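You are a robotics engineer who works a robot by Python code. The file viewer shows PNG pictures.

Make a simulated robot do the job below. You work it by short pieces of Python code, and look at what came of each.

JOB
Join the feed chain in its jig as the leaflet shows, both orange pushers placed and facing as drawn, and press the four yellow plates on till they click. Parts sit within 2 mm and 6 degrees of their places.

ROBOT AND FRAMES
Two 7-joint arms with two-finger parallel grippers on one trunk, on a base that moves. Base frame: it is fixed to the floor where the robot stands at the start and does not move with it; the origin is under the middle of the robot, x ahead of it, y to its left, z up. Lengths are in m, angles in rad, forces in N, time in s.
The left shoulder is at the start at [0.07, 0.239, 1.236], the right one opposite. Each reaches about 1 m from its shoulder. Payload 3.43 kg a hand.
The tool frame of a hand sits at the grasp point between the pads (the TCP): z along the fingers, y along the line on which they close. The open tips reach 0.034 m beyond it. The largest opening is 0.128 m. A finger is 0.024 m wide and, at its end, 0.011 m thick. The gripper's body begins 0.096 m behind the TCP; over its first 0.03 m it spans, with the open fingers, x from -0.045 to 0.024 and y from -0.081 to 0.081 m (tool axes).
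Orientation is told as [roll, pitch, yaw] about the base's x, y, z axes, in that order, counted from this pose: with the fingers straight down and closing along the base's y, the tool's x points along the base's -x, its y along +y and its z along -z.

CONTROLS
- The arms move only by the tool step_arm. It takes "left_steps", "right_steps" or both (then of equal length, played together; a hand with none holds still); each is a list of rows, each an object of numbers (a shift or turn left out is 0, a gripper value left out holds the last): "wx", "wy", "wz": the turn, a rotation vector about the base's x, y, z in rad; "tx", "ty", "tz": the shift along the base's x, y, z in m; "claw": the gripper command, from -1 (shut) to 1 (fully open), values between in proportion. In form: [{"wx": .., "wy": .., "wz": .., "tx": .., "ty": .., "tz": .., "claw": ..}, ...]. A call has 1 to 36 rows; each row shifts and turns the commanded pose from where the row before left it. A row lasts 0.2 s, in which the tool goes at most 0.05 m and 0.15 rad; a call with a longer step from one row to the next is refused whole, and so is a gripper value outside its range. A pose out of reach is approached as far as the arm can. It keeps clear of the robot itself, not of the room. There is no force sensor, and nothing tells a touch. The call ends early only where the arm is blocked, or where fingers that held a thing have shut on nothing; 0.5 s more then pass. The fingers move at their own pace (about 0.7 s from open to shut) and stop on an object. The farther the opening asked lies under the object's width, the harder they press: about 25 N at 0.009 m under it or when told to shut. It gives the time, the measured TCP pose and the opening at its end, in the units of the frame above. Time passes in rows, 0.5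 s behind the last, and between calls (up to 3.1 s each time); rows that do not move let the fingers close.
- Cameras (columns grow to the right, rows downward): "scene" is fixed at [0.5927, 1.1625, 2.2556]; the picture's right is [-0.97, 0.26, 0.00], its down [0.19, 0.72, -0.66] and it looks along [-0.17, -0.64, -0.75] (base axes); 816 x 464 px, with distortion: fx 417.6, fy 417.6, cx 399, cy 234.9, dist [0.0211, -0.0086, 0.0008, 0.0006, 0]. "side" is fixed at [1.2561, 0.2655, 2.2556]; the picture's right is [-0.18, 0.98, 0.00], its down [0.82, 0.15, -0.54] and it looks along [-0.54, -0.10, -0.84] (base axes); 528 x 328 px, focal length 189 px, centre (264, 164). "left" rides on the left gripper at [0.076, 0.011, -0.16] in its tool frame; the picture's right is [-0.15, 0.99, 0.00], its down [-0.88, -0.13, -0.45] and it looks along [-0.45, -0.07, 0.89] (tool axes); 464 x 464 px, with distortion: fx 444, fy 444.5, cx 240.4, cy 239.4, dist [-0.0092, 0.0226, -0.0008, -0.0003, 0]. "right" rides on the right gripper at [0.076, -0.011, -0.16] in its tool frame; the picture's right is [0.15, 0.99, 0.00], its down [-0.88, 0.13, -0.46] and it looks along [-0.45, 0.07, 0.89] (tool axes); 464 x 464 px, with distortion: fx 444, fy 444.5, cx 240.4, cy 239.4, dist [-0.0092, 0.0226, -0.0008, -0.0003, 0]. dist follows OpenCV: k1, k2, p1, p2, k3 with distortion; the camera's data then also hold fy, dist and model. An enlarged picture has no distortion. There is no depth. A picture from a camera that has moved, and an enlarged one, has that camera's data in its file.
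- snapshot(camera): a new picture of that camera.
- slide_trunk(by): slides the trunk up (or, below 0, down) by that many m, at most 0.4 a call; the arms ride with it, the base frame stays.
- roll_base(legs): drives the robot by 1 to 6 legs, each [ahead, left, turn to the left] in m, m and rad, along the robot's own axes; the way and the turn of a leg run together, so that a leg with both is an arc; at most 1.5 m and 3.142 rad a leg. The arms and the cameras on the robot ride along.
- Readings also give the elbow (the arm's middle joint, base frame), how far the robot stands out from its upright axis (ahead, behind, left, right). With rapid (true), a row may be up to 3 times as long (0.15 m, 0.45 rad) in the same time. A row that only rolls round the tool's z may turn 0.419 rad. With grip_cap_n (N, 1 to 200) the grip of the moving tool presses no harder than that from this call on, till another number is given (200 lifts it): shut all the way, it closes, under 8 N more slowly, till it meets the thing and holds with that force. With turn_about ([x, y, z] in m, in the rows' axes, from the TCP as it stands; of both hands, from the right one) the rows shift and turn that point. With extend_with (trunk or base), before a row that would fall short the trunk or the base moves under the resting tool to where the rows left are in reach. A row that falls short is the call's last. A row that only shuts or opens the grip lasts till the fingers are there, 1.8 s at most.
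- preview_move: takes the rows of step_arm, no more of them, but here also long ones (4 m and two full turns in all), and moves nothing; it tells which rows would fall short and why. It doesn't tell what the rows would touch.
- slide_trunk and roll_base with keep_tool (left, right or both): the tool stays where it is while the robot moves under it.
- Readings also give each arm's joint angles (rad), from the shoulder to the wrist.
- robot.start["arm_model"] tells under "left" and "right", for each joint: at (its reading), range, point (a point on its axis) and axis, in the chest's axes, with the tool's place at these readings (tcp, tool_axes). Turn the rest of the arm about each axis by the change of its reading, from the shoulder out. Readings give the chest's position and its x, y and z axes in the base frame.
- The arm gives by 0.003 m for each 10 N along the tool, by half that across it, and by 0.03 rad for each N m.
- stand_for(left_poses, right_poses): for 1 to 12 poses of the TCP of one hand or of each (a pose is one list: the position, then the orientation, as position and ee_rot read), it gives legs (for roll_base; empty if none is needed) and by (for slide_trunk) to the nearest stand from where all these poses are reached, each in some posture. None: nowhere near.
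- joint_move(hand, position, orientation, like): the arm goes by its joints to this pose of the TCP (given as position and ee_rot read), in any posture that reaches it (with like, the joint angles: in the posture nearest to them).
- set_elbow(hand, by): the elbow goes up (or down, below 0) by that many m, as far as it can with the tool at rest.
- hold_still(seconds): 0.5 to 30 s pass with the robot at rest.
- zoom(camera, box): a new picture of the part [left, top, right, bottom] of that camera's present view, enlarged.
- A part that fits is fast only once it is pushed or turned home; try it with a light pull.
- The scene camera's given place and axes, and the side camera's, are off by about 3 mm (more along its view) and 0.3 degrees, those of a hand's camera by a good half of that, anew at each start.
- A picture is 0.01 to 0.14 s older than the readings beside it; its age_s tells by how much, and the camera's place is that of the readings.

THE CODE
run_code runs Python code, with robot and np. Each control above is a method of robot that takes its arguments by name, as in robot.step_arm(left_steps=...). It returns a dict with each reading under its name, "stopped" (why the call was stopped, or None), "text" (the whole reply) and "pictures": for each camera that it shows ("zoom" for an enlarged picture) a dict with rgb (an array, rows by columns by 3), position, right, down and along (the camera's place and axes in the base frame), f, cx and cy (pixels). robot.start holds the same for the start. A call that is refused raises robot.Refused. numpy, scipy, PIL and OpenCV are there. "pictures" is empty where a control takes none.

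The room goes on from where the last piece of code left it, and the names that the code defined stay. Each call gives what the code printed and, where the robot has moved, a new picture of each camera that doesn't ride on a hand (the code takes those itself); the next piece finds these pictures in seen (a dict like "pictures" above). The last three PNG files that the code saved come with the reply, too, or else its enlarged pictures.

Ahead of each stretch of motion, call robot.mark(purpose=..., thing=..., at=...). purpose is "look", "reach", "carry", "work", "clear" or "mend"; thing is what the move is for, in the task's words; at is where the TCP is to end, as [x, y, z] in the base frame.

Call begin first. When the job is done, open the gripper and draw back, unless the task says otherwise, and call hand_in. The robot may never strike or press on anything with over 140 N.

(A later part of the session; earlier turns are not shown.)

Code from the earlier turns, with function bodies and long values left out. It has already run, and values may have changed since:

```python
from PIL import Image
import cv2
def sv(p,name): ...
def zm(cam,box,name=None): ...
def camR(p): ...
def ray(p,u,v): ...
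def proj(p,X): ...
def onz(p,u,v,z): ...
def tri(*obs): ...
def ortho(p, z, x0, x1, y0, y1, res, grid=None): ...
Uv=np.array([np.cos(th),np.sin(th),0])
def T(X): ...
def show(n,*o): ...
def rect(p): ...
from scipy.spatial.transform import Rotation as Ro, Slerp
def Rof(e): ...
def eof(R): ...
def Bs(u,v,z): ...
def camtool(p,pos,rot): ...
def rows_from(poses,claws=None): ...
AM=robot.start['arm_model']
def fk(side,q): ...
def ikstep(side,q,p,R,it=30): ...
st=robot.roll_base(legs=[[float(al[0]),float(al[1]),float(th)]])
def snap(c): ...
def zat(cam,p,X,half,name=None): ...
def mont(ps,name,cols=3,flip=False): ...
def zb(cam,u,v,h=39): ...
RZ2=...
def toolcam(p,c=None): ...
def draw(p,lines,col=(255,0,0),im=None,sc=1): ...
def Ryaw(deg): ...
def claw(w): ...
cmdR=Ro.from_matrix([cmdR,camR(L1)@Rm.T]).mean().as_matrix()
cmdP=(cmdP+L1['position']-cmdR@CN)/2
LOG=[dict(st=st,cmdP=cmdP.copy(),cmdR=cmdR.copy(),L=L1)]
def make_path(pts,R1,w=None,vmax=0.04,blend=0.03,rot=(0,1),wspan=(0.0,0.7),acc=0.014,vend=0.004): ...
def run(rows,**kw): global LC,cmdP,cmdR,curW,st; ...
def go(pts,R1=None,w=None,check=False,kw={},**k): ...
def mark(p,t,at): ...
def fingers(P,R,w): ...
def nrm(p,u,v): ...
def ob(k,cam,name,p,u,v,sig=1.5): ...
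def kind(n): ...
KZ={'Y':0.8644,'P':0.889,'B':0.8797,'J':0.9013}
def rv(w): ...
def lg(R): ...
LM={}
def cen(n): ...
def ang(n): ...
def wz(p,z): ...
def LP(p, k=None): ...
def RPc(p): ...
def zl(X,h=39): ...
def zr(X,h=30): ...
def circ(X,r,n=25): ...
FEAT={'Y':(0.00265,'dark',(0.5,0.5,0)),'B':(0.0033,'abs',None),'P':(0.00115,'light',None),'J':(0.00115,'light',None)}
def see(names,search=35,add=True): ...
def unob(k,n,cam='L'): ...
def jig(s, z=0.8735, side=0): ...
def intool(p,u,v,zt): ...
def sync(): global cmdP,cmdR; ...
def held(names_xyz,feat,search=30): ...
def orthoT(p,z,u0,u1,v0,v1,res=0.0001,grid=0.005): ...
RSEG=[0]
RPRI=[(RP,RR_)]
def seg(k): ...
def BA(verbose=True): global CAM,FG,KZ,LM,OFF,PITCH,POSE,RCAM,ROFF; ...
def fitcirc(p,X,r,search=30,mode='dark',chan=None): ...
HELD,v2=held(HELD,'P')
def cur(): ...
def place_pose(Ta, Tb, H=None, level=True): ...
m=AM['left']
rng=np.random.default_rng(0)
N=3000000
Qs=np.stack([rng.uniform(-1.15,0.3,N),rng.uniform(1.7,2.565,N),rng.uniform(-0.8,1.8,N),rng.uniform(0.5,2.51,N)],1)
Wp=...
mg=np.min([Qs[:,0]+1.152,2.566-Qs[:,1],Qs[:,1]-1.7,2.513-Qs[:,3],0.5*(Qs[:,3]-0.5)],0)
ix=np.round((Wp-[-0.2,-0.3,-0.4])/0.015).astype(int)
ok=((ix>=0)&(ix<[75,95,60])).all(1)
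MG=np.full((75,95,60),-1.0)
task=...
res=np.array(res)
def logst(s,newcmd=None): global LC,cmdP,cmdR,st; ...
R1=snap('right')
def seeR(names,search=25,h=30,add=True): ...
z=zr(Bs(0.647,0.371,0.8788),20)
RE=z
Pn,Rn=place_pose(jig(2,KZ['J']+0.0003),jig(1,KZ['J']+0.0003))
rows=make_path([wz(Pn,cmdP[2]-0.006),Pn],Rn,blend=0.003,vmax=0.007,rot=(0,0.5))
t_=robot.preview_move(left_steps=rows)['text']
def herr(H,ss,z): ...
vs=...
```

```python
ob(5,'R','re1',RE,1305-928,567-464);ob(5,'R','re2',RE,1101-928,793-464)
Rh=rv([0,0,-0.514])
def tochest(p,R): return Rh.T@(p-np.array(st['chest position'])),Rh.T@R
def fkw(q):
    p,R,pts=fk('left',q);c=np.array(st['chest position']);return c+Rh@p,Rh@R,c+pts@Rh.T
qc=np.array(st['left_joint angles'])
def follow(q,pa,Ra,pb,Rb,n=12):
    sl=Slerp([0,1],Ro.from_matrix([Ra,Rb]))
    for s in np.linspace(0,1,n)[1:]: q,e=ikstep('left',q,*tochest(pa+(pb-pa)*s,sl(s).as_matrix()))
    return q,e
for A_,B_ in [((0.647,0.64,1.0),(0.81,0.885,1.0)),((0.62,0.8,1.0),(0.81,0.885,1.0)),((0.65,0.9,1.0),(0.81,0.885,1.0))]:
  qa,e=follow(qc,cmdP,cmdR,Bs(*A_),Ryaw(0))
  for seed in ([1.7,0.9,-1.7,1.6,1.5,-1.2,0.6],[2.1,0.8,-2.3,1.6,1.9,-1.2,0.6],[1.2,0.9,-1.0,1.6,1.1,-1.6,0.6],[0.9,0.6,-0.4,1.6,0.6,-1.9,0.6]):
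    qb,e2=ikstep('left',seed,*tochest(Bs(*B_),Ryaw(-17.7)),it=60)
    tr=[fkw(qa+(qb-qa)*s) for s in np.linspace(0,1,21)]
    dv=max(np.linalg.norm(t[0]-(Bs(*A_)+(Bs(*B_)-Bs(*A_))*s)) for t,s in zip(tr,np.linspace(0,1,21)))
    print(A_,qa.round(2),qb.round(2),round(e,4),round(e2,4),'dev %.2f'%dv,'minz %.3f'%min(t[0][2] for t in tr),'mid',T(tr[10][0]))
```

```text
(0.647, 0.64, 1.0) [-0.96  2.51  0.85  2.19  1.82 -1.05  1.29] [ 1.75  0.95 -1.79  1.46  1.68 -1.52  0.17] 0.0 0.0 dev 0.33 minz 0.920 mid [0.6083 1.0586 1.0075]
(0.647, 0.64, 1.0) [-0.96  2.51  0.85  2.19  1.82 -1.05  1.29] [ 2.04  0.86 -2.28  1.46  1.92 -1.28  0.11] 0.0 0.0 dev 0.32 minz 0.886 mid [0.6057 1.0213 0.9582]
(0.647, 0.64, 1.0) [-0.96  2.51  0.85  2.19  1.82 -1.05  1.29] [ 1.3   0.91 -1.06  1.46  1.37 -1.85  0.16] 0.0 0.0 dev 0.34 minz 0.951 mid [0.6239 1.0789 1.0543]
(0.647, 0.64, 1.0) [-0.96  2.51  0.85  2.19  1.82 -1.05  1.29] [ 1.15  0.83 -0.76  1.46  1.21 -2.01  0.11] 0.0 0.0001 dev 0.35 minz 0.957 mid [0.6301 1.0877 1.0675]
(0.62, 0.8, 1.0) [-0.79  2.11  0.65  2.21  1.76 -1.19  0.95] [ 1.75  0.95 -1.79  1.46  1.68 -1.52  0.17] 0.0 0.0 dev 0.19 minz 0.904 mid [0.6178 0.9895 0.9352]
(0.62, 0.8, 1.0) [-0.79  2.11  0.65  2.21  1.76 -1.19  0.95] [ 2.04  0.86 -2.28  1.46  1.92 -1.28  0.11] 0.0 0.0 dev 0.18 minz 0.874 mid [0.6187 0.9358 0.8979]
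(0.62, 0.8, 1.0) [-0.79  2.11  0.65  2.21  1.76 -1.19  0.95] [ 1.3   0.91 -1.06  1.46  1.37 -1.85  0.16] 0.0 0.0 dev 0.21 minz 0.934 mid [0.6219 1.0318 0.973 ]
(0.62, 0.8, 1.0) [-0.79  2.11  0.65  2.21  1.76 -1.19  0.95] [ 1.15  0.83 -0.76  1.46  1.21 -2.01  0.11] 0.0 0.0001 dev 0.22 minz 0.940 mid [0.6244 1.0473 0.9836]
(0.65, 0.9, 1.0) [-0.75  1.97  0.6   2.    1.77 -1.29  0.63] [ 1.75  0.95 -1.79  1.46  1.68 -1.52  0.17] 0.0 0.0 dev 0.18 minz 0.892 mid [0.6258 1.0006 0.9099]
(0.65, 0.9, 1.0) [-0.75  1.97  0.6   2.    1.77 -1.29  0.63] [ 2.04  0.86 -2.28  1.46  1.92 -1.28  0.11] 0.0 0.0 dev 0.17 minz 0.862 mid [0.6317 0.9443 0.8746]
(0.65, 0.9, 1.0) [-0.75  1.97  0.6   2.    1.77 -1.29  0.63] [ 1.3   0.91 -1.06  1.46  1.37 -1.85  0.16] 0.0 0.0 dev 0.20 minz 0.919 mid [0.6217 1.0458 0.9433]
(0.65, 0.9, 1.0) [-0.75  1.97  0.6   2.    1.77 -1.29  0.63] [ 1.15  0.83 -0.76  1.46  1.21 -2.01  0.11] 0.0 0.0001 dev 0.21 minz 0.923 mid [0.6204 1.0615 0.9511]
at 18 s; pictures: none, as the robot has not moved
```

```python
for A_,B_ in [((0.66,0.84,1.10),(0.81,0.885,1.0)),((0.66,0.88,1.12),(0.80,0.885,1.02)),((0.62,0.84,1.10),(0.79,0.885,1.02)),((0.60,0.82,1.08),(0.79,0.885,1.02))]:
  qa,e=follow(qc,cmdP,cmdR,Bs(*A_),Ryaw(-8))
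  for seed in ([1.7,0.9,-1.7,1.6,1.5,-1.2,0.6],[1.5,0.95,-1.4,1.5,1.5,-1.7,0.2]):
    qb,e2=ikstep('left',seed,*tochest(Bs(*B_),Ryaw(-17.7)),it=60)
    tr=[fkw(qa+(qb-qa)*s) for s in np.linspace(0,1,21)]
    dv=max(np.linalg.norm(t[0]-(Bs(*A_)+(Bs(*B_)-Bs(*A_))*s)) for t,s in zip(tr,np.linspace(0,1,21)))
    print(A_,qa.round(2),qb.round(2),'dev %.2f'%dv,'minz %.3f'%min(t[0][2] for t in tr),'mid',T(tr[10][0]),'tilt %.0f'%max(np.degrees(np.arccos(-t[1][2,2])) for t in tr))
# can the new posture do all the rest?
qb,e2=ikstep('left',[1.7,0.9,-1.7,1.6,1.5,-1.2,0.6],*tochest(Bs(0.79,0.885,1.02),Ryaw(-17.7)),it=60)
q=qb;pa,Ra_=Bs(0.79,0.885,1.02),Ryaw(-17.7)
for u,v,y in [(0.81,0.885,-18),(0.647,0.56,0),(0.647,0.408,0),(0.75,0.875,-77),(0.647,0.675,-90),(0.74,0.73,-170),(0.647,0.6,-90),(0.75,0.355,-50),(0.647,0.408,-90),(0.611,0.775,-137),(0.872,0.904,-150)]:
    q,e=follow(q,pa,Ra_,Bs(u,v,0.9),Ryaw(y));pa,Ra_=Bs(u,v,0.9),Ryaw(y);print(u,v,y,q.round(2),round(e,4),T(fkw(q)[2][3]))
```

```text
code33:7: RuntimeWarning: invalid value encountered in arccos
  print(A_,qa.round(2),qb.round(2),'dev %.2f'%dv,'minz %.3f'%min(t[0][2] for t in tr),'mid',T(tr[10][0]),'tilt %.0f'%max(np.degrees(np.arccos(-t[1][2,2])) for t in tr))
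(0.66, 0.84, 1.1) [-0.67  2.1   0.75  1.99  1.95 -1.42  0.58] [ 1.75  0.95 -1.79  1.46  1.68 -1.52  0.17] dev 0.21 minz 0.929 mid [0.6249 1.012  0.9754] tilt nan
(0.66, 0.84, 1.1) [-0.67  2.1   0.75  1.99  1.95 -1.42  0.58] [ 1.5   0.96 -1.39  1.46  1.52 -1.7   0.18] dev 0.22 minz 0.944 mid [0.621  1.0364 0.9972] tilt nan
(0.66, 0.88, 1.12) [-0.62  2.04  0.73  1.92  1.95 -1.5   0.48] [ 1.78  0.97 -1.78  1.5   1.7  -1.55  0.19] dev 0.19 minz 0.948 mid [0.6247 1.0119 0.9854] tilt nan
(0.66, 0.88, 1.12) [-0.62  2.04  0.73  1.92  1.95 -1.5   0.48] [ 1.53  0.97 -1.38  1.5   1.54 -1.73  0.19] dev 0.20 minz 0.962 mid [0.6186 1.0359 1.0054] tilt nan
(0.62, 0.84, 1.1) [-0.59  2.02  0.72  2.11  1.93 -1.45  0.64] [ 1.79  0.99 -1.78  1.54  1.69 -1.55  0.2 ] dev 0.16 minz 0.956 mid [0.6212 0.9751 0.9908] tilt nan
(0.62, 0.84, 1.1) [-0.59  2.02  0.72  2.11  1.93 -1.45  0.64] [ 1.53  1.   -1.38  1.54  1.54 -1.73  0.21] dev 0.17 minz 0.969 mid [0.6172 0.9997 1.0095] tilt nan
(0.6, 0.82, 1.08) [-0.6   2.02  0.7   2.21  1.9  -1.4   0.73] [ 1.79  0.99 -1.78  1.54  1.69 -1.55  0.2 ] dev 0.15 minz 0.954 mid [0.6194 0.9598 0.9863] tilt nan
(0.6, 0.82, 1.08) [-0.6   2.02  0.7   2.21  1.9  -1.4   0.73] [ 1.53  1.   -1.38  1.54  1.54 -1.73  0.21] dev 0.16 minz 0.968 mid [0.6169 0.9851 1.005 ] tilt nan
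0.81 0.885 -18 [ 1.6   0.94 -1.82  1.45  1.62 -1.35  0.17] 0.0 [0.5036 1.0082 1.2085]
0.647 0.56 0 [ 1.59  0.57 -1.81  2.13  1.47 -1.36  1.54] 0.0 [0.6054 0.8877 1.2085]
0.647 0.408 0 [ 1.57  0.21 -1.77  1.92  1.5  -1.39  1.7 ] 0.0 [0.6566 0.74   1.2001]
0.75 0.875 -77 [ 1.64  1.05 -1.87  1.69  1.58 -1.33 -0.73] 0.0 [0.4641 1.0368 1.2159]
0.647 0.675 -90 [ 1.63  0.85 -1.87  2.18  1.46 -1.34 -0.26] 0.0 [0.5323 0.9824 1.2178]
0.74 0.73 -170 [ 1.65  0.85 -1.89  1.86  1.56 -1.31 -1.98] 0.0 [0.5323 0.9821 1.2238]
0.647 0.6 -90 [ 1.62  0.67 -1.85  2.15  1.47 -1.34 -0.1 ] 0.0 [0.5836 0.922  1.2172]
0.75 0.355 -50 [ 1.56  0.06 -1.76  1.47  1.58 -1.38  0.53] 0.0 [0.6614 0.6753 1.1982]
0.647 0.408 -90 [ 1.59  0.2  -1.79  1.92  1.51 -1.36  0.13] 0.0 [0.6569 0.7382 1.2081]
0.611 0.775 -137 [ 1.71  1.12 -1.97  2.25  1.44 -1.32 -1.28] 0.0 [0.4382 1.0519 1.2243]
0.872 0.904 -150 [ 1.62  0.8  -1.9   1.13  1.73 -1.33 -2.33] 0.0 [0.5484 0.9659 1.2127]
at 18 s; pictures: none, as the robot has not moved
```

```python
mark('clear','first pin link',cmdP)
run([dict(claw=claw(0.060))])
LM['pin1']=jig(1,KZ['J']);LM['pin2']=jig(2,KZ['J'])
vs=see(['red','pin1','pin2']);BA()
print([(T(LM['pin%d'%i]-jig(i,KZ['J']))*1e3).round(2) for i in (1,2)])
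mont([LC]+vs+[zr(jig(1.5,0.88),25),zl(jig(1.5,0.88),75)],'z1.png')
```

```text
#7 t=18.8 n=1 stopped=None cmd [0.6474 0.6368 0.9167] yaw -0.4 open 0.0597
  read-cmd mm [-0.7 -0.3 -0.8] mrad [ 4.  -5.  -0.8] | cam-cmd [-0.7 -0.9 -2. ] [ 3.1 -3.1 -0.8]
  q [-1.107  2.56   0.784  2.194  1.604 -0.939  1.426] elbow [0.5723 0.9021 1.3489] chest z 1.2057
mount [ 0.83 -0.31  0.62  1.88 -2.52  0.82] sd [0.4 0.4 0.6 1.5 1.7 1.2] finger,pitch [11.73  0.78 33.94 37.99] {'Y': 0.8647, 'P': 0.8893, 'B': 0.88, 'J': 0.9017} sdz 0.69
 st 5 [0.6448 0.6383 0.9303] off [-1.96 -0.42 -0.67] [-2.   0.7  3.4]
 st 6 [0.6466 0.6366 0.9144] off [-0.85 -0.19 -2.23] [ 0.1  3.2 -0.1]
 st 7 [0.6466 0.6363 0.9152] off [-0.8  -0.43 -1.51] [ 3.4 -3.7 -0.7]
rms 0.4 []
[array([ 0.45, -0.27, -0.  ]), array([ 0.25, -0.26, -0.  ])]
at 19 s; pictures: scene, side, z1.png
```

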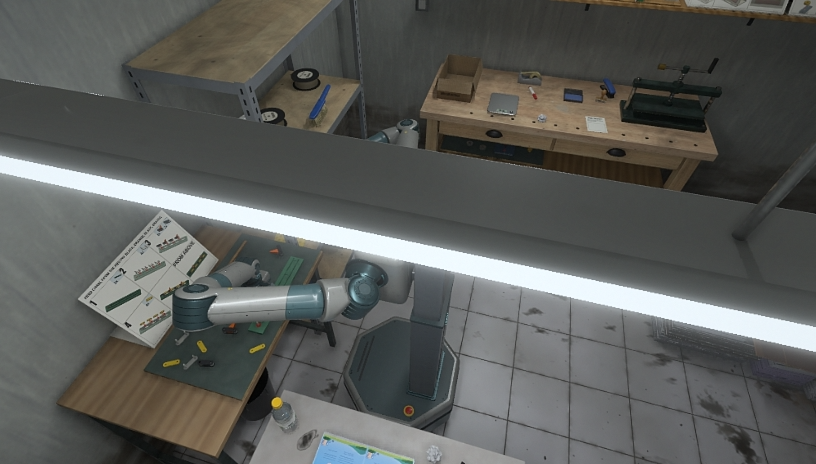

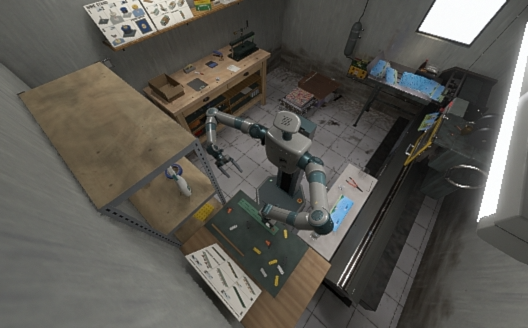

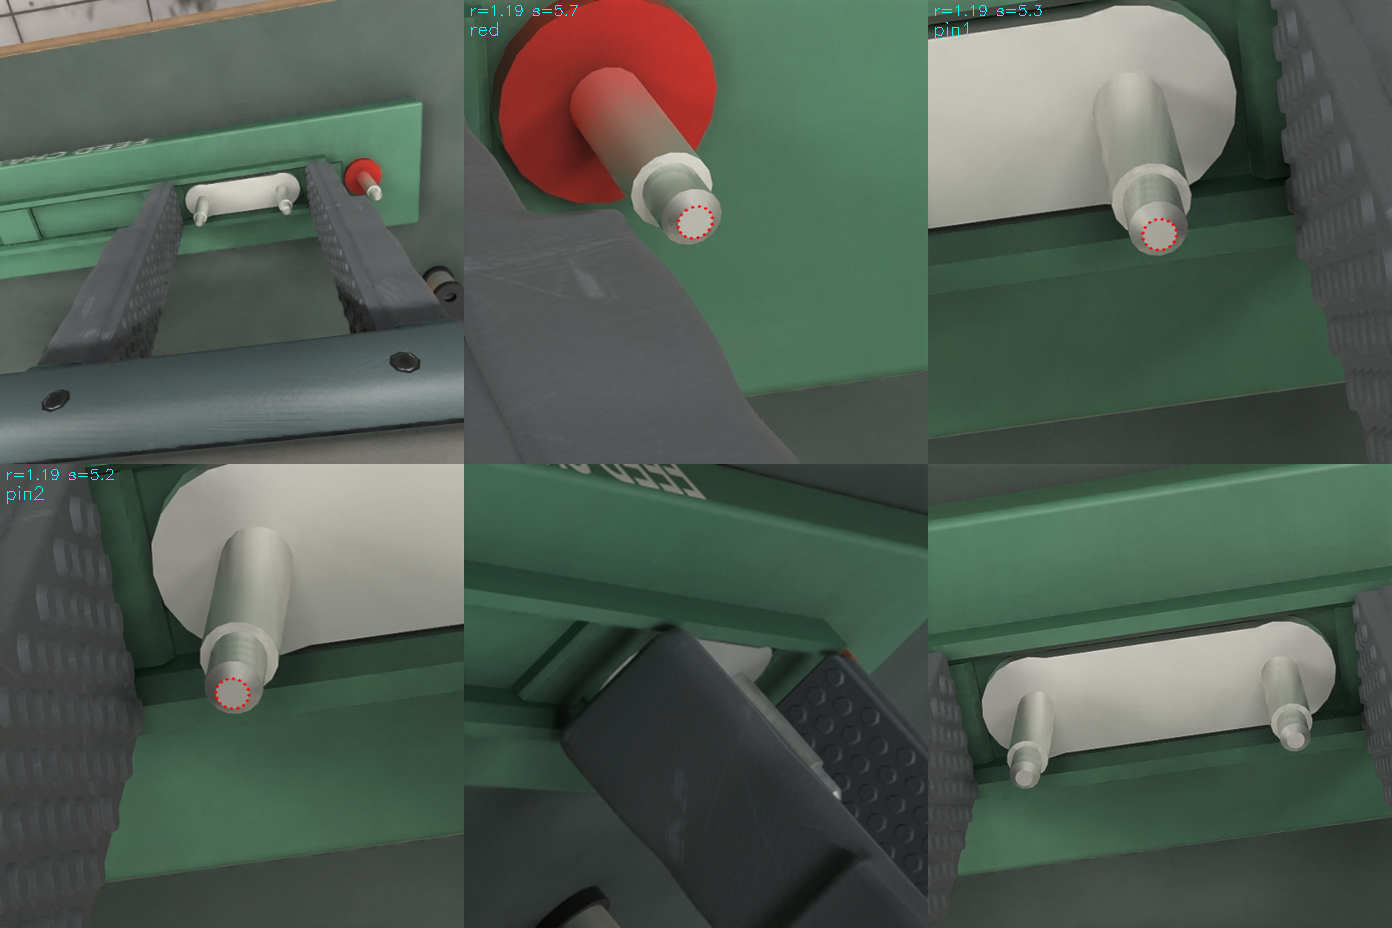

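```python
mark('reach','second pin link',wz(cen('P2'),0.903))
go([wz(cmdP,0.975),Bs(0.62,0.84,1.11)],Ryaw(-8),blend=0.03,rot=(0.2,1),check=True)
vs=see(['Y1a','Y1b','red','O2a','O2b','B1a','B1b','P2a','P2b','Y3a','Y3b']);BA()
mont([LC]+vs,'z1.png',4)
RR2=[zr(jig(1,0.895),20)];mont(RR2,'z2.png',1)
```

```text
#8 t=22.1 n=10 stopped=None cmd [0.62 0.84 1.11] yaw -8.0 open 0.0597
  read-cmd mm [ 0.7 -1.2  0.9] mrad [ 0.4 -4.1  1. ] | cam-cmd [ 0.2 -1.  -0.9] [ 2.9 -2.9  1.7]
  q [-0.59   2.014  0.77   2.122  1.944 -1.484  0.665] elbow [0.3587 1.0567 1.3624] chest z 1.2063
mount [ 0.61 -0.08  0.71  3.01 -1.66  0.97] sd [0.3 0.3 0.6 1.4 1.5 1.1] finger,pitch [11.72  0.75 33.96 37.99] {'Y': 0.8646, 'P': 0.8892, 'B': 0.8803, 'J': 0.9015} sdz 0.68
 st 6 [0.6467 0.6365 0.9145] off [-0.73 -0.24 -2.17] [ 0.1  3.2 -0.1]
 st 7 [0.6467 0.6363 0.9153] off [-0.7  -0.5  -1.38] [ 3.3 -3.7 -0.6]
 st 8 [0.6195 0.8387 1.1098] off [-0.48 -1.32 -0.23] [ 1.2 -2.8  2.3]
rms 2.46 [((0, 'L', 'B1b'), array([-9.4,  2.1])), ((8, 'L', 'O2a'), array([25.1, -9.3])), ((8, 'L', 'B1b'), array([ 6.1, -7.4]))]
at 22 s; pictures: scene, side, z1.png, z2.png
```

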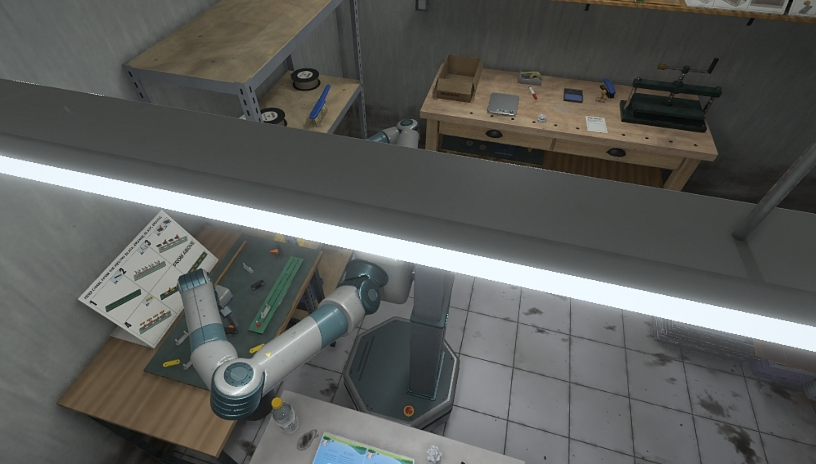

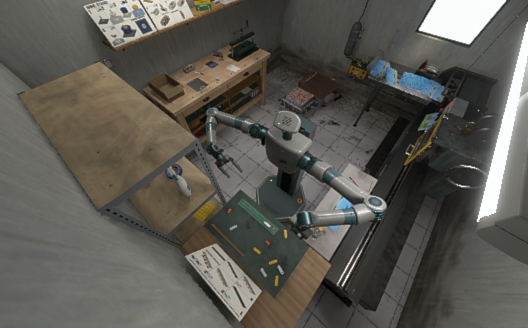

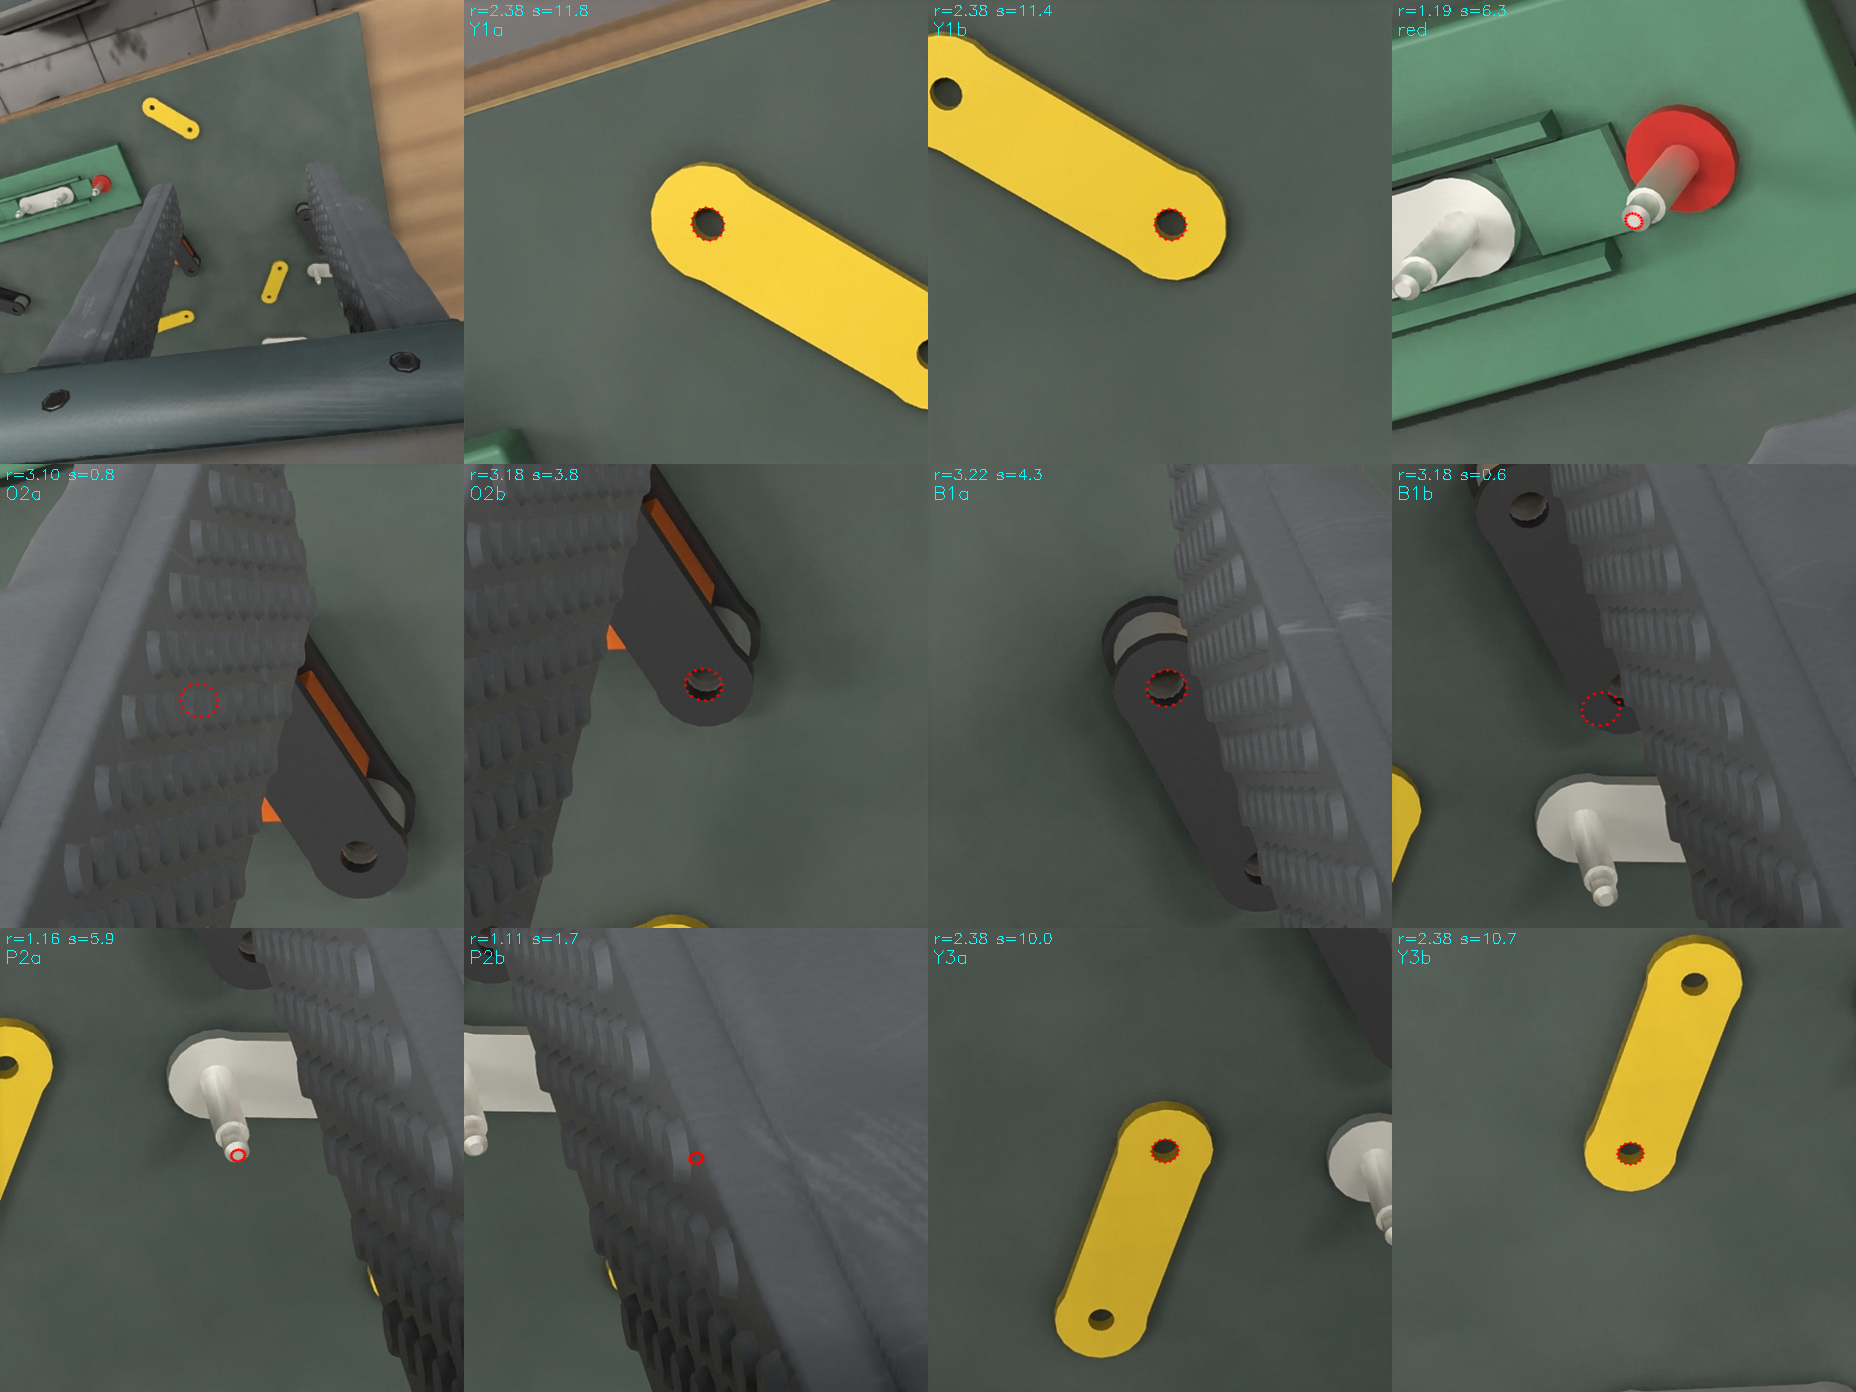

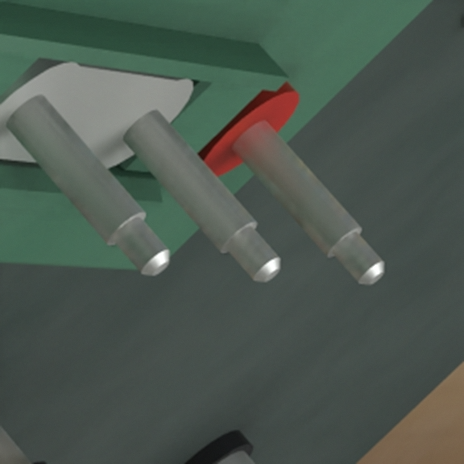

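```python
for n in('O2a','B1b','P2b'): unob(8,n)
def see(names,search=35,add=True,thr=3.0,crop=False):
    k=len(LOG)-1;vs=[]
    for n in names:
        u,v=proj(LP(LC),LM[n])[0]
        if not(6<u<458 and 6<v<365): continue
        z=zl(LM[n]);r,mode,chn=FEAT[kind(n)]
        c,vis,rr,s=fitcirc(LP(z),LM[n],r,search,mode,chn);good=s>(6 if kind(n)=='Y' else thr)
        cv2.putText(vis,n+('' if good else ' NOT USED'),(5,35),0,0.6,(0,255,255),1);vs.append(vis)
        if add and good: unob(k,n);ob(k,'L',n,z,*c)
    return vs
LM['Y2a']=onz(LP(LC),187,316,KZ['Y'])
vs=see(['pin1','pin2','Y2a','B2a']);BA()
tg=wz(cen('P2'),1.0)-0.01*Uv
try:
    s=robot.joint_move(hand='left',position=tg.tolist(),orientation=eof(Ryaw(ang('P2')-90)).tolist(),like=[1.7,0.97,-1.7,1.5,1.65,-1.56,0.19])
    print(s['text'])
    logst(s,(tg,Ryaw(ang('P2')-90)));BA(False)
    vs=see(['P2a','P2b','Y3a','Y3b','Y4a','Y4b','B1a','B1b']);BA()
    mont([LC]+vs,'z1.png',3)
except robot.Refused as e: print('refused',e)
```

```text
mount [ 0.73 -0.07  0.64  2.93 -2.13  1.22] sd [0.3 0.3 0.6 1.3 1.5 1.1] finger,pitch [11.73  0.77 33.93 38.  ] {'Y': 0.8646, 'P': 0.8892, 'B': 0.88, 'J': 0.9016} sdz 0.68
 st 6 [0.6466 0.6366 0.9145] off [-0.79 -0.17 -2.18] [ 0.1  3.2 -0.1]
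 st 7 [0.6467 0.6363 0.9153] off [-0.78 -0.43 -1.38] [ 3.3 -3.7 -0.6]
 st 8 [0.6196 0.8385 1.1099] off [-0.42 -1.52 -0.07] [ 1.3 -3.1  1.4]
rms 0.38 []
t: 28.9
left_position: [1.1373, 0.3552, 0.9991]
left_ee_rot: [0.0, 0.002, -0.834]
left_opening: 0.0597
left_joint angles: [1.682, 0.988, -1.651, 1.529, 1.628, -1.585, 0.22]
left_elbow: [0.9408, 0.6324, 1.2277]
right_position: [0.552, -0.1104, 0.9713]
right_ee_rot: [0.698, -0.306, -0.057]
right_opening: 0.1282
right_joint angles: [0.806, 1.452, -0.953, 2.365, -1.131, 1.037, -3.002]
right_elbow: [0.1604, -0.35, 1.165]
trunk travel left (down, up): [-0.687, 0.253]
robot x, y, heading: [0.3685, 0.2947, -0.514]
stands out: [0.694, 0.299, 0.653, 0.738]
chest position: [0.3704, 0.2918, 1.2034]
chest axes: [[0.8707, -0.4917, -0.0031], [0.4917, 0.8707, 0.0001], [0.0026, -0.0016, 1.0]]
#9 None [0.7997 0.8833 0.9991] [0.0, 0.002, -0.834] [1.682, 0.988, -1.651, 1.529, 1.628, -1.585, 0.22] [0.3704, 0.2918, 1.2034]
 st 9 [0.8004 0.8836 0.999 ] off [ 0.57 -0.96 -1.  ] [1.  2.1 2.3]
rms 0.38 []
mount [ 0.77 -0.02  0.59  3.01 -2.18  1.68] sd [0.3 0.3 0.6 1.3 1.4 1.1] finger,pitch [11.74  0.79 33.94 38.  ] {'Y': 0.8647, 'P': 0.8893, 'B': 0.8801, 'J': 0.9017} sdz 0.67
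 st 7 [0.6466 0.6363 0.9153] off [-0.79 -0.5  -1.37] [ 3.3 -3.7 -0.6]
 st 8 [0.6196 0.8384 1.1099] off [-0.37 -1.6  -0.07] [ 1.3 -3.1  1.4]
 st 9 [0.8001 0.8843 0.999 ] off [ 0.28 -0.31 -1.03] [1.2 2.2 2.2]
rms 0.37 []
at 29 s; pictures: scene, side, z1.png
```

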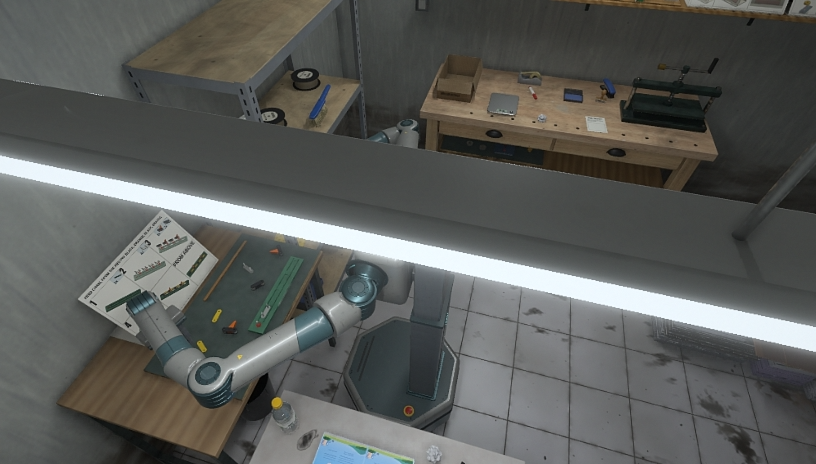

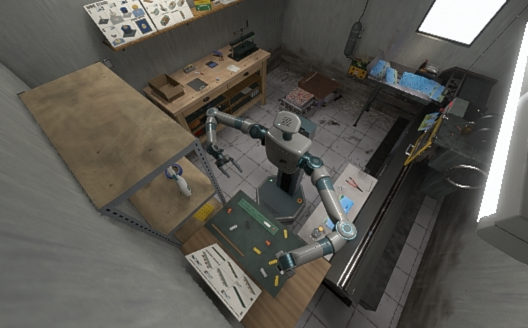

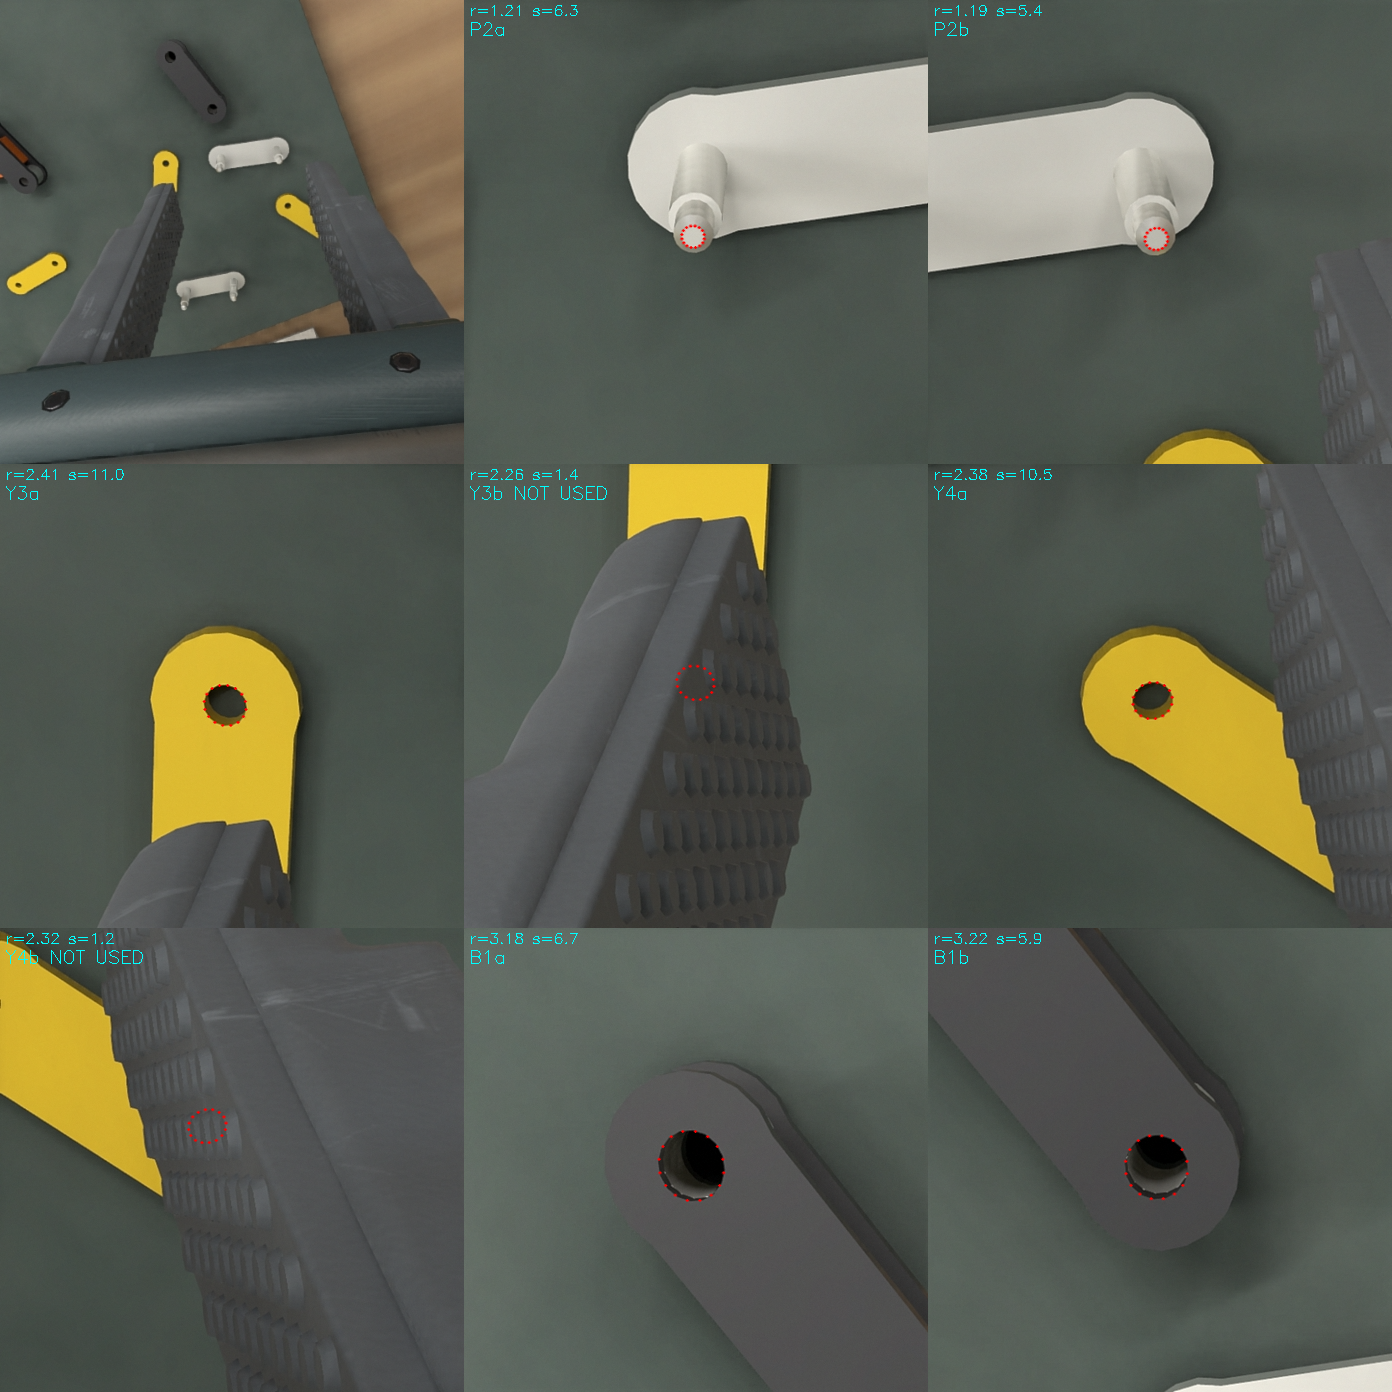

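```python
def small(vs,name='z1.png',first=None,cols=6):
    ims=[]
    for v in vs:
        c=v[116:348,116:348].copy();c[:40,:200]=v[:40,:200];ims.append(c)
    while len(ims)%2 or len(ims)<2: ims.append(np.zeros((232,232,3),np.uint8))
    h=len(ims)//2;g=np.vstack([np.hstack(ims[:h]),np.hstack(ims[h:])])
    f=[(p['rgb'] if isinstance(p,dict) else p) for p in (first or [LC])]
    Image.fromarray(np.hstack(f+[g])).save(name)
p=LP(LC);LM['P3a']=onz(p,184,307,KZ['P']);LM['P3b']=onz(p,234,298,KZ['P']);LM['Y2b']=onz(p,18,285,KZ['Y'])
vs=see(['P3a','P3b','Y2a','Y2b','O2b']);BA(False);small(vs,'z2.png')
for n in('P2','P3','Y2','Y3','Y4','B1','O2'): print(n,T(cen(n)),ang(n))
c=cen('P2')-OFF[:3]*[1,1,0]*0.5
go([wz(c,0.95),wz(c,0.9035)],Ryaw(ang('P2')-90),vmax=0.025,rot=(0,0.5))
vs=see(['P2a','P2b','B1a','B1b','P3b']);BA(False);small(vs)
P,R=cur();print((np.array([LM['P2a'],LM['P2b']])-P)@R*1e3)
```

```text
st 9 [0.8001 0.8843 0.9989] off [ 0.28 -0.32 -1.11] [1.3 2.1 2.1]
rms 0.36 []
P2 [0.8099 0.8844 0.8893] 72.69102212681979
P3 [0.8923 0.8121 0.8893] 76.58650799117868
Y2 [0.8245 0.695  0.8647] -84.605257256096
Y3 [0.8071 0.8204 0.8647] -32.276523374149136
Y4 [0.8725 0.903  0.8647] 30.156578613811337
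B1 [0.752  0.8739 0.8801] 12.796850432657845
O2 [0.7393 0.7402 0.8801] 11.457826413353592
#10 t=30.6 n=7 stopped=None cmd [0.8097 0.8846 0.9035] yaw -17.3 open 0.0597
  read-cmd mm [-0.5  0.3  1.3] mrad [0.6 1.9 0.4] | cam-cmd [ 0.6 -0.7  0.4] [0.9 2.1 0.3]
  q [ 1.522  0.958 -1.662  1.475  1.553 -1.438  0.199] elbow [0.498  1.0164 1.1888] chest z 1.2035
 st 10 [0.8106 0.8842 0.9045] off [ 0.91 -0.37  1.  ] [0.8 2.  0.3]
rms 0.36 []
[[  1.0098 -19.0152  15.1851]
 [  1.0465  18.9769  15.1881]]
at 31 s; pictures: scene, side, z2.png, z1.png
```

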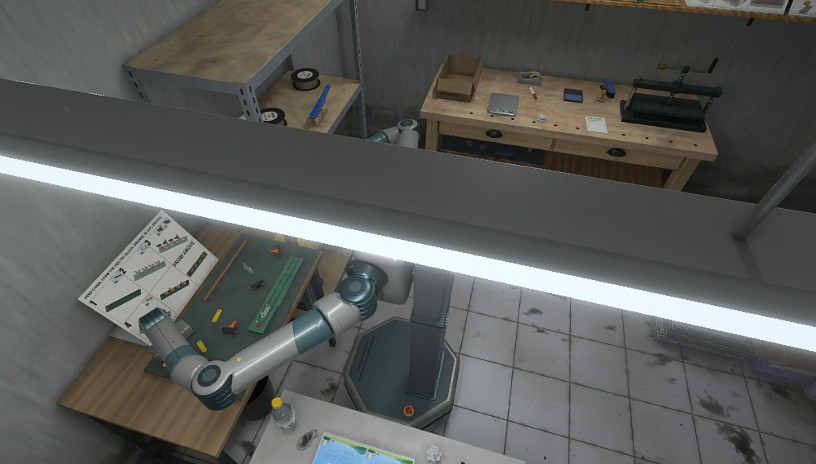

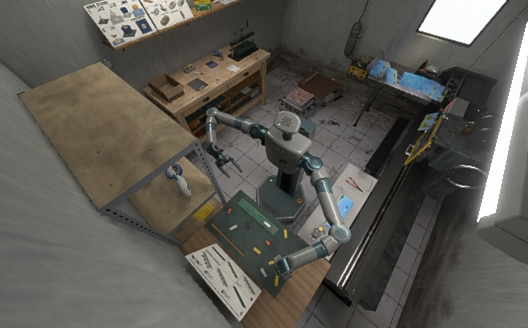

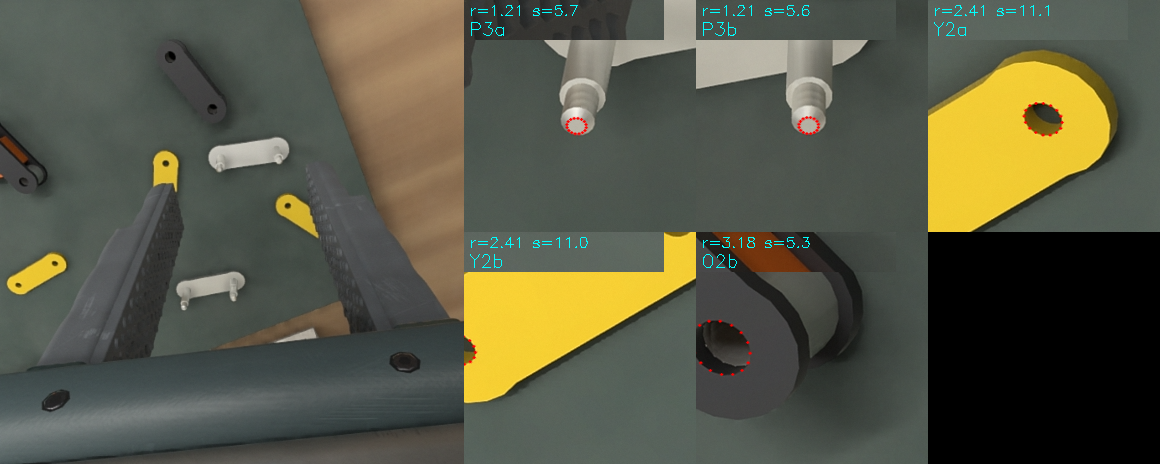

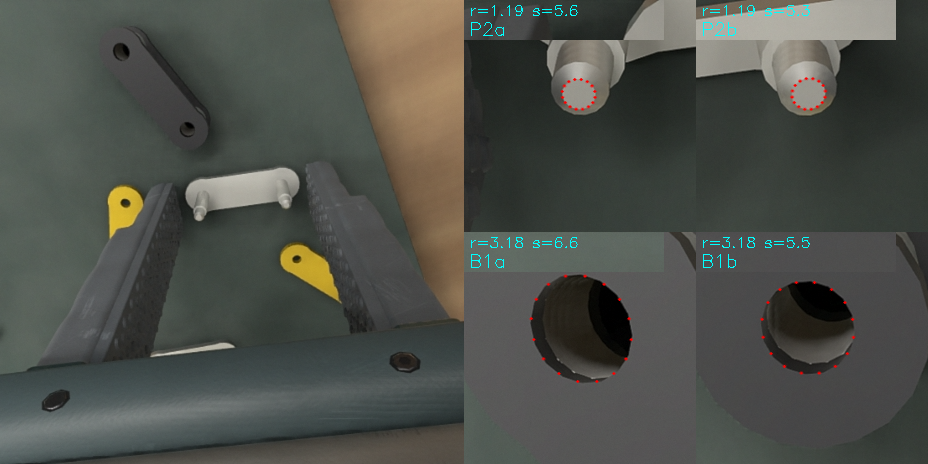

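```python
def grip(n,feat,refs,cap,order='ab'):
    global HELD
    run([dict(claw=-1)],grip_cap_n=cap)
    vs=see(refs);BA(False);P,R=cur()
    H=(np.array([LM[n+order[0]],LM[n+order[1]]])-P)@R
    HELD,v2=held(H,feat);return vs+v2
def carry(Ta,Tb,yaw,up,thing,zc=0.968,vmax=0.035,via=[]):
    Rn=Ryaw(yaw);W=HELD@Rn.T;a=W[1]-W[0];b=Tb-Ta
    Rn=rv([0,0,np.arctan2(a[0]*b[1]-a[1]*b[0],a[:2]@b[:2])])@Rn
    assert np.linalg.norm(lg(Rn@Ryaw(yaw).T))<0.2
    Pn=(Ta+Tb)/2-Rn@HELD.mean(0)
    mark('carry',thing,Pn)
    go([wz(cmdP,zc)]+via+[wz(Pn,zc),Pn+[0,0,up]],Rn,blend=0.025,rot=(0.1,0.85),vmax=vmax,check=True)
    BA(False)
vs=grip('P2','P',['B1a','B1b','Y3a','Y4a'],20);small(vs,'z2.png')
assert 0.040<st['left_opening']<0.045
carry(jig(4,KZ['J']),jig(3,KZ['J']),0,0.010,'second pin link')
vs=see(['pin1','pin2','B2a','B2b']);BA(False)
HELD,v2=held(HELD,'P');herr(HELD,(4,3),KZ['J']);small(vs+v2,first=[LC,zr(jig(3.5,0.885),28)])
```

```text
#11 t=31.7 n=1 stopped=None cmd [0.8097 0.8846 0.9035] yaw -17.3 open 0.0427
  read-cmd mm [ 0.8 -0.2  0.2] mrad [1.2 3.8 0.4] | cam-cmd [-0.1 -0.4  0.5] [1.3 4.  0.1]
  q [ 1.522  0.96  -1.66   1.477  1.553 -1.44   0.199] elbow [0.498  1.0193 1.1884] chest z 1.2035
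 st 11 [0.81   0.8844 0.9044] off [ 0.3  -0.17  0.9 ] [1.2 3.8 0.1]
rms 0.35 []
held mm [[0.14, -18.88, 15.13], [0.25, 19.1, 15.13]] pitch 37.97
#12 t=35.5 n=16 stopped=None cmd [0.6477 0.5603 0.9268] yaw -0.1 open 0.0423
  read-cmd mm [ 1.2 -3.8  0.5] mrad [-3.   5.  -1.3] | cam-cmd [ 1.9 -5.  -0.3] [-2.2  4.8 -2. ]
  q [ 1.566  0.574 -1.689  2.136  1.503 -1.468  1.543] elbow [0.6042 0.8899 1.204 ] chest z 1.207
 st 12 [0.649  0.5567 0.9271] off [ 1.31 -3.66  0.22] [-2.4  4.8 -1.6]
rms 0.36 []
 st 12 [0.6491 0.556  0.9272] off [ 1.44 -4.31  0.33] [-2.5  4.7 -1.6]
rms 0.36 []
held mm [[0.12, -18.88, 15.13], [0.22, 19.07, 15.13]] pitch 37.96
held-target mm [array([ 1.43, -4.37, 10.21]), array([ 1.51, -4.42, 10.12])]
at 35 s; pictures: scene, side, z2.png, z1.png
```

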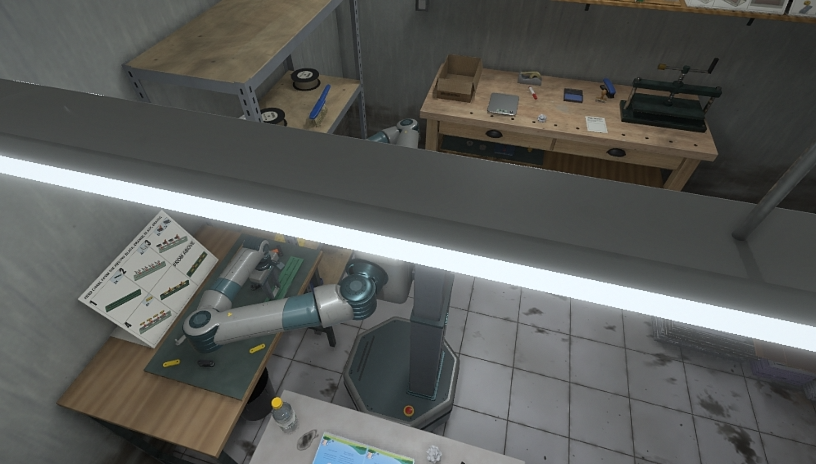

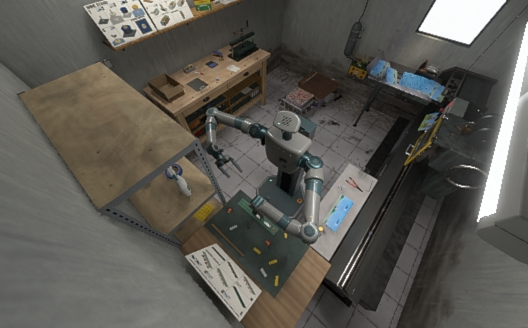

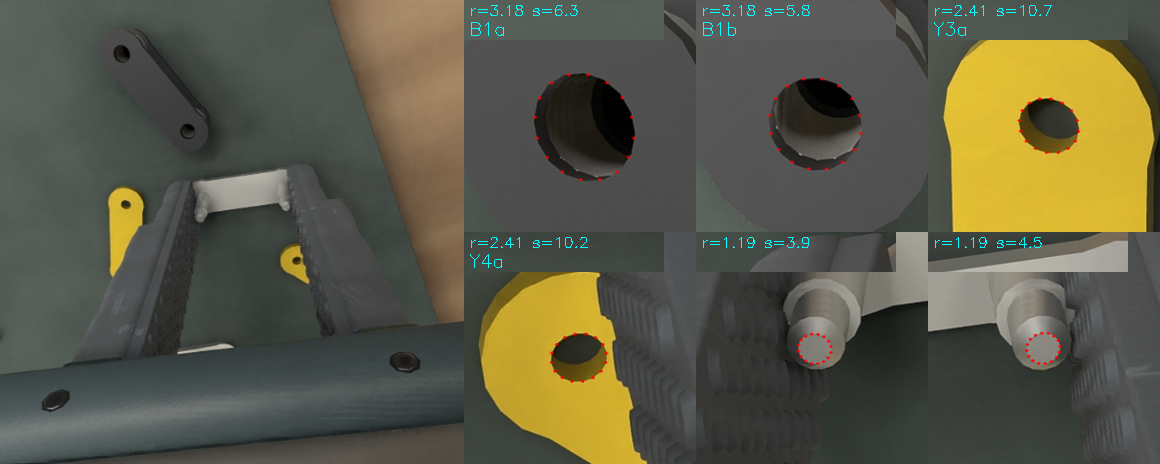

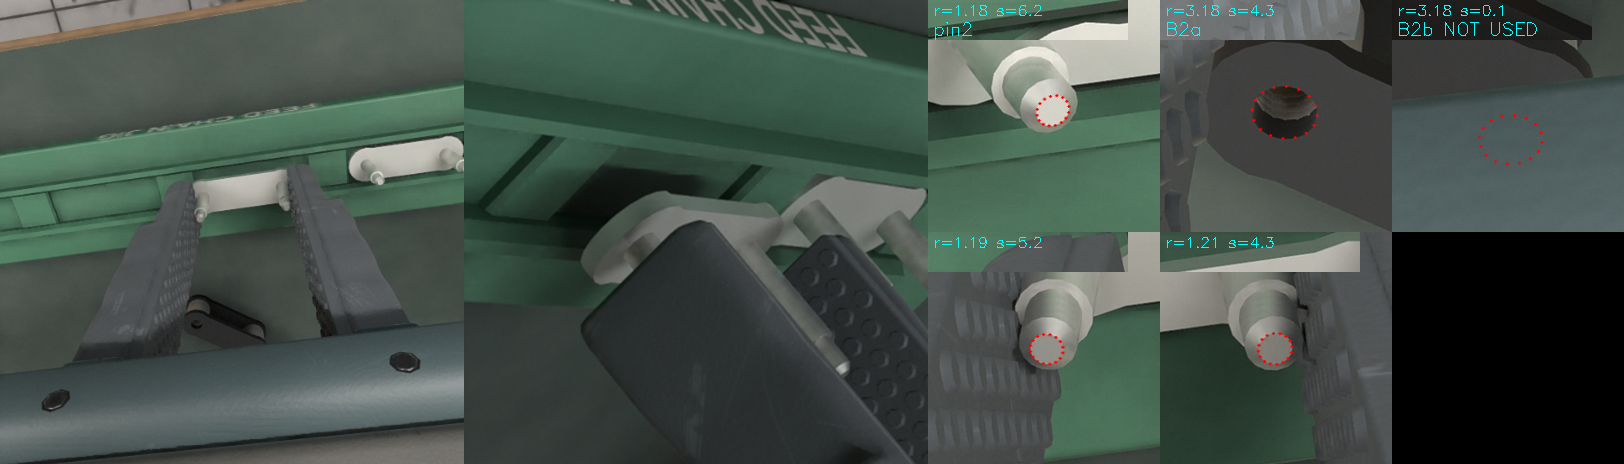

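```python
r=robot.snapshot(camera='left');print(r['text'],r.keys());L2=r['pictures']['left']
print(T(L2['position']-LC['position'])*1e3)
vs=see(['pin2','B2a'],add=False);small(vs,first=[LC,L2])
z=zl(LM['pin2']);c=fitcirc(LP(z),LM['pin2'],0.00118,35,'light')[0];print(c,proj(LP(z),LM['pin2']))
```

```text
taken dict_keys(['stopped', 'text', 'taken', 'pictures'])
[0. 0. 0.]
[234.4684 232.0969] [[234.2184 232.0969]]
at 35 s; pictures: z1.png
```

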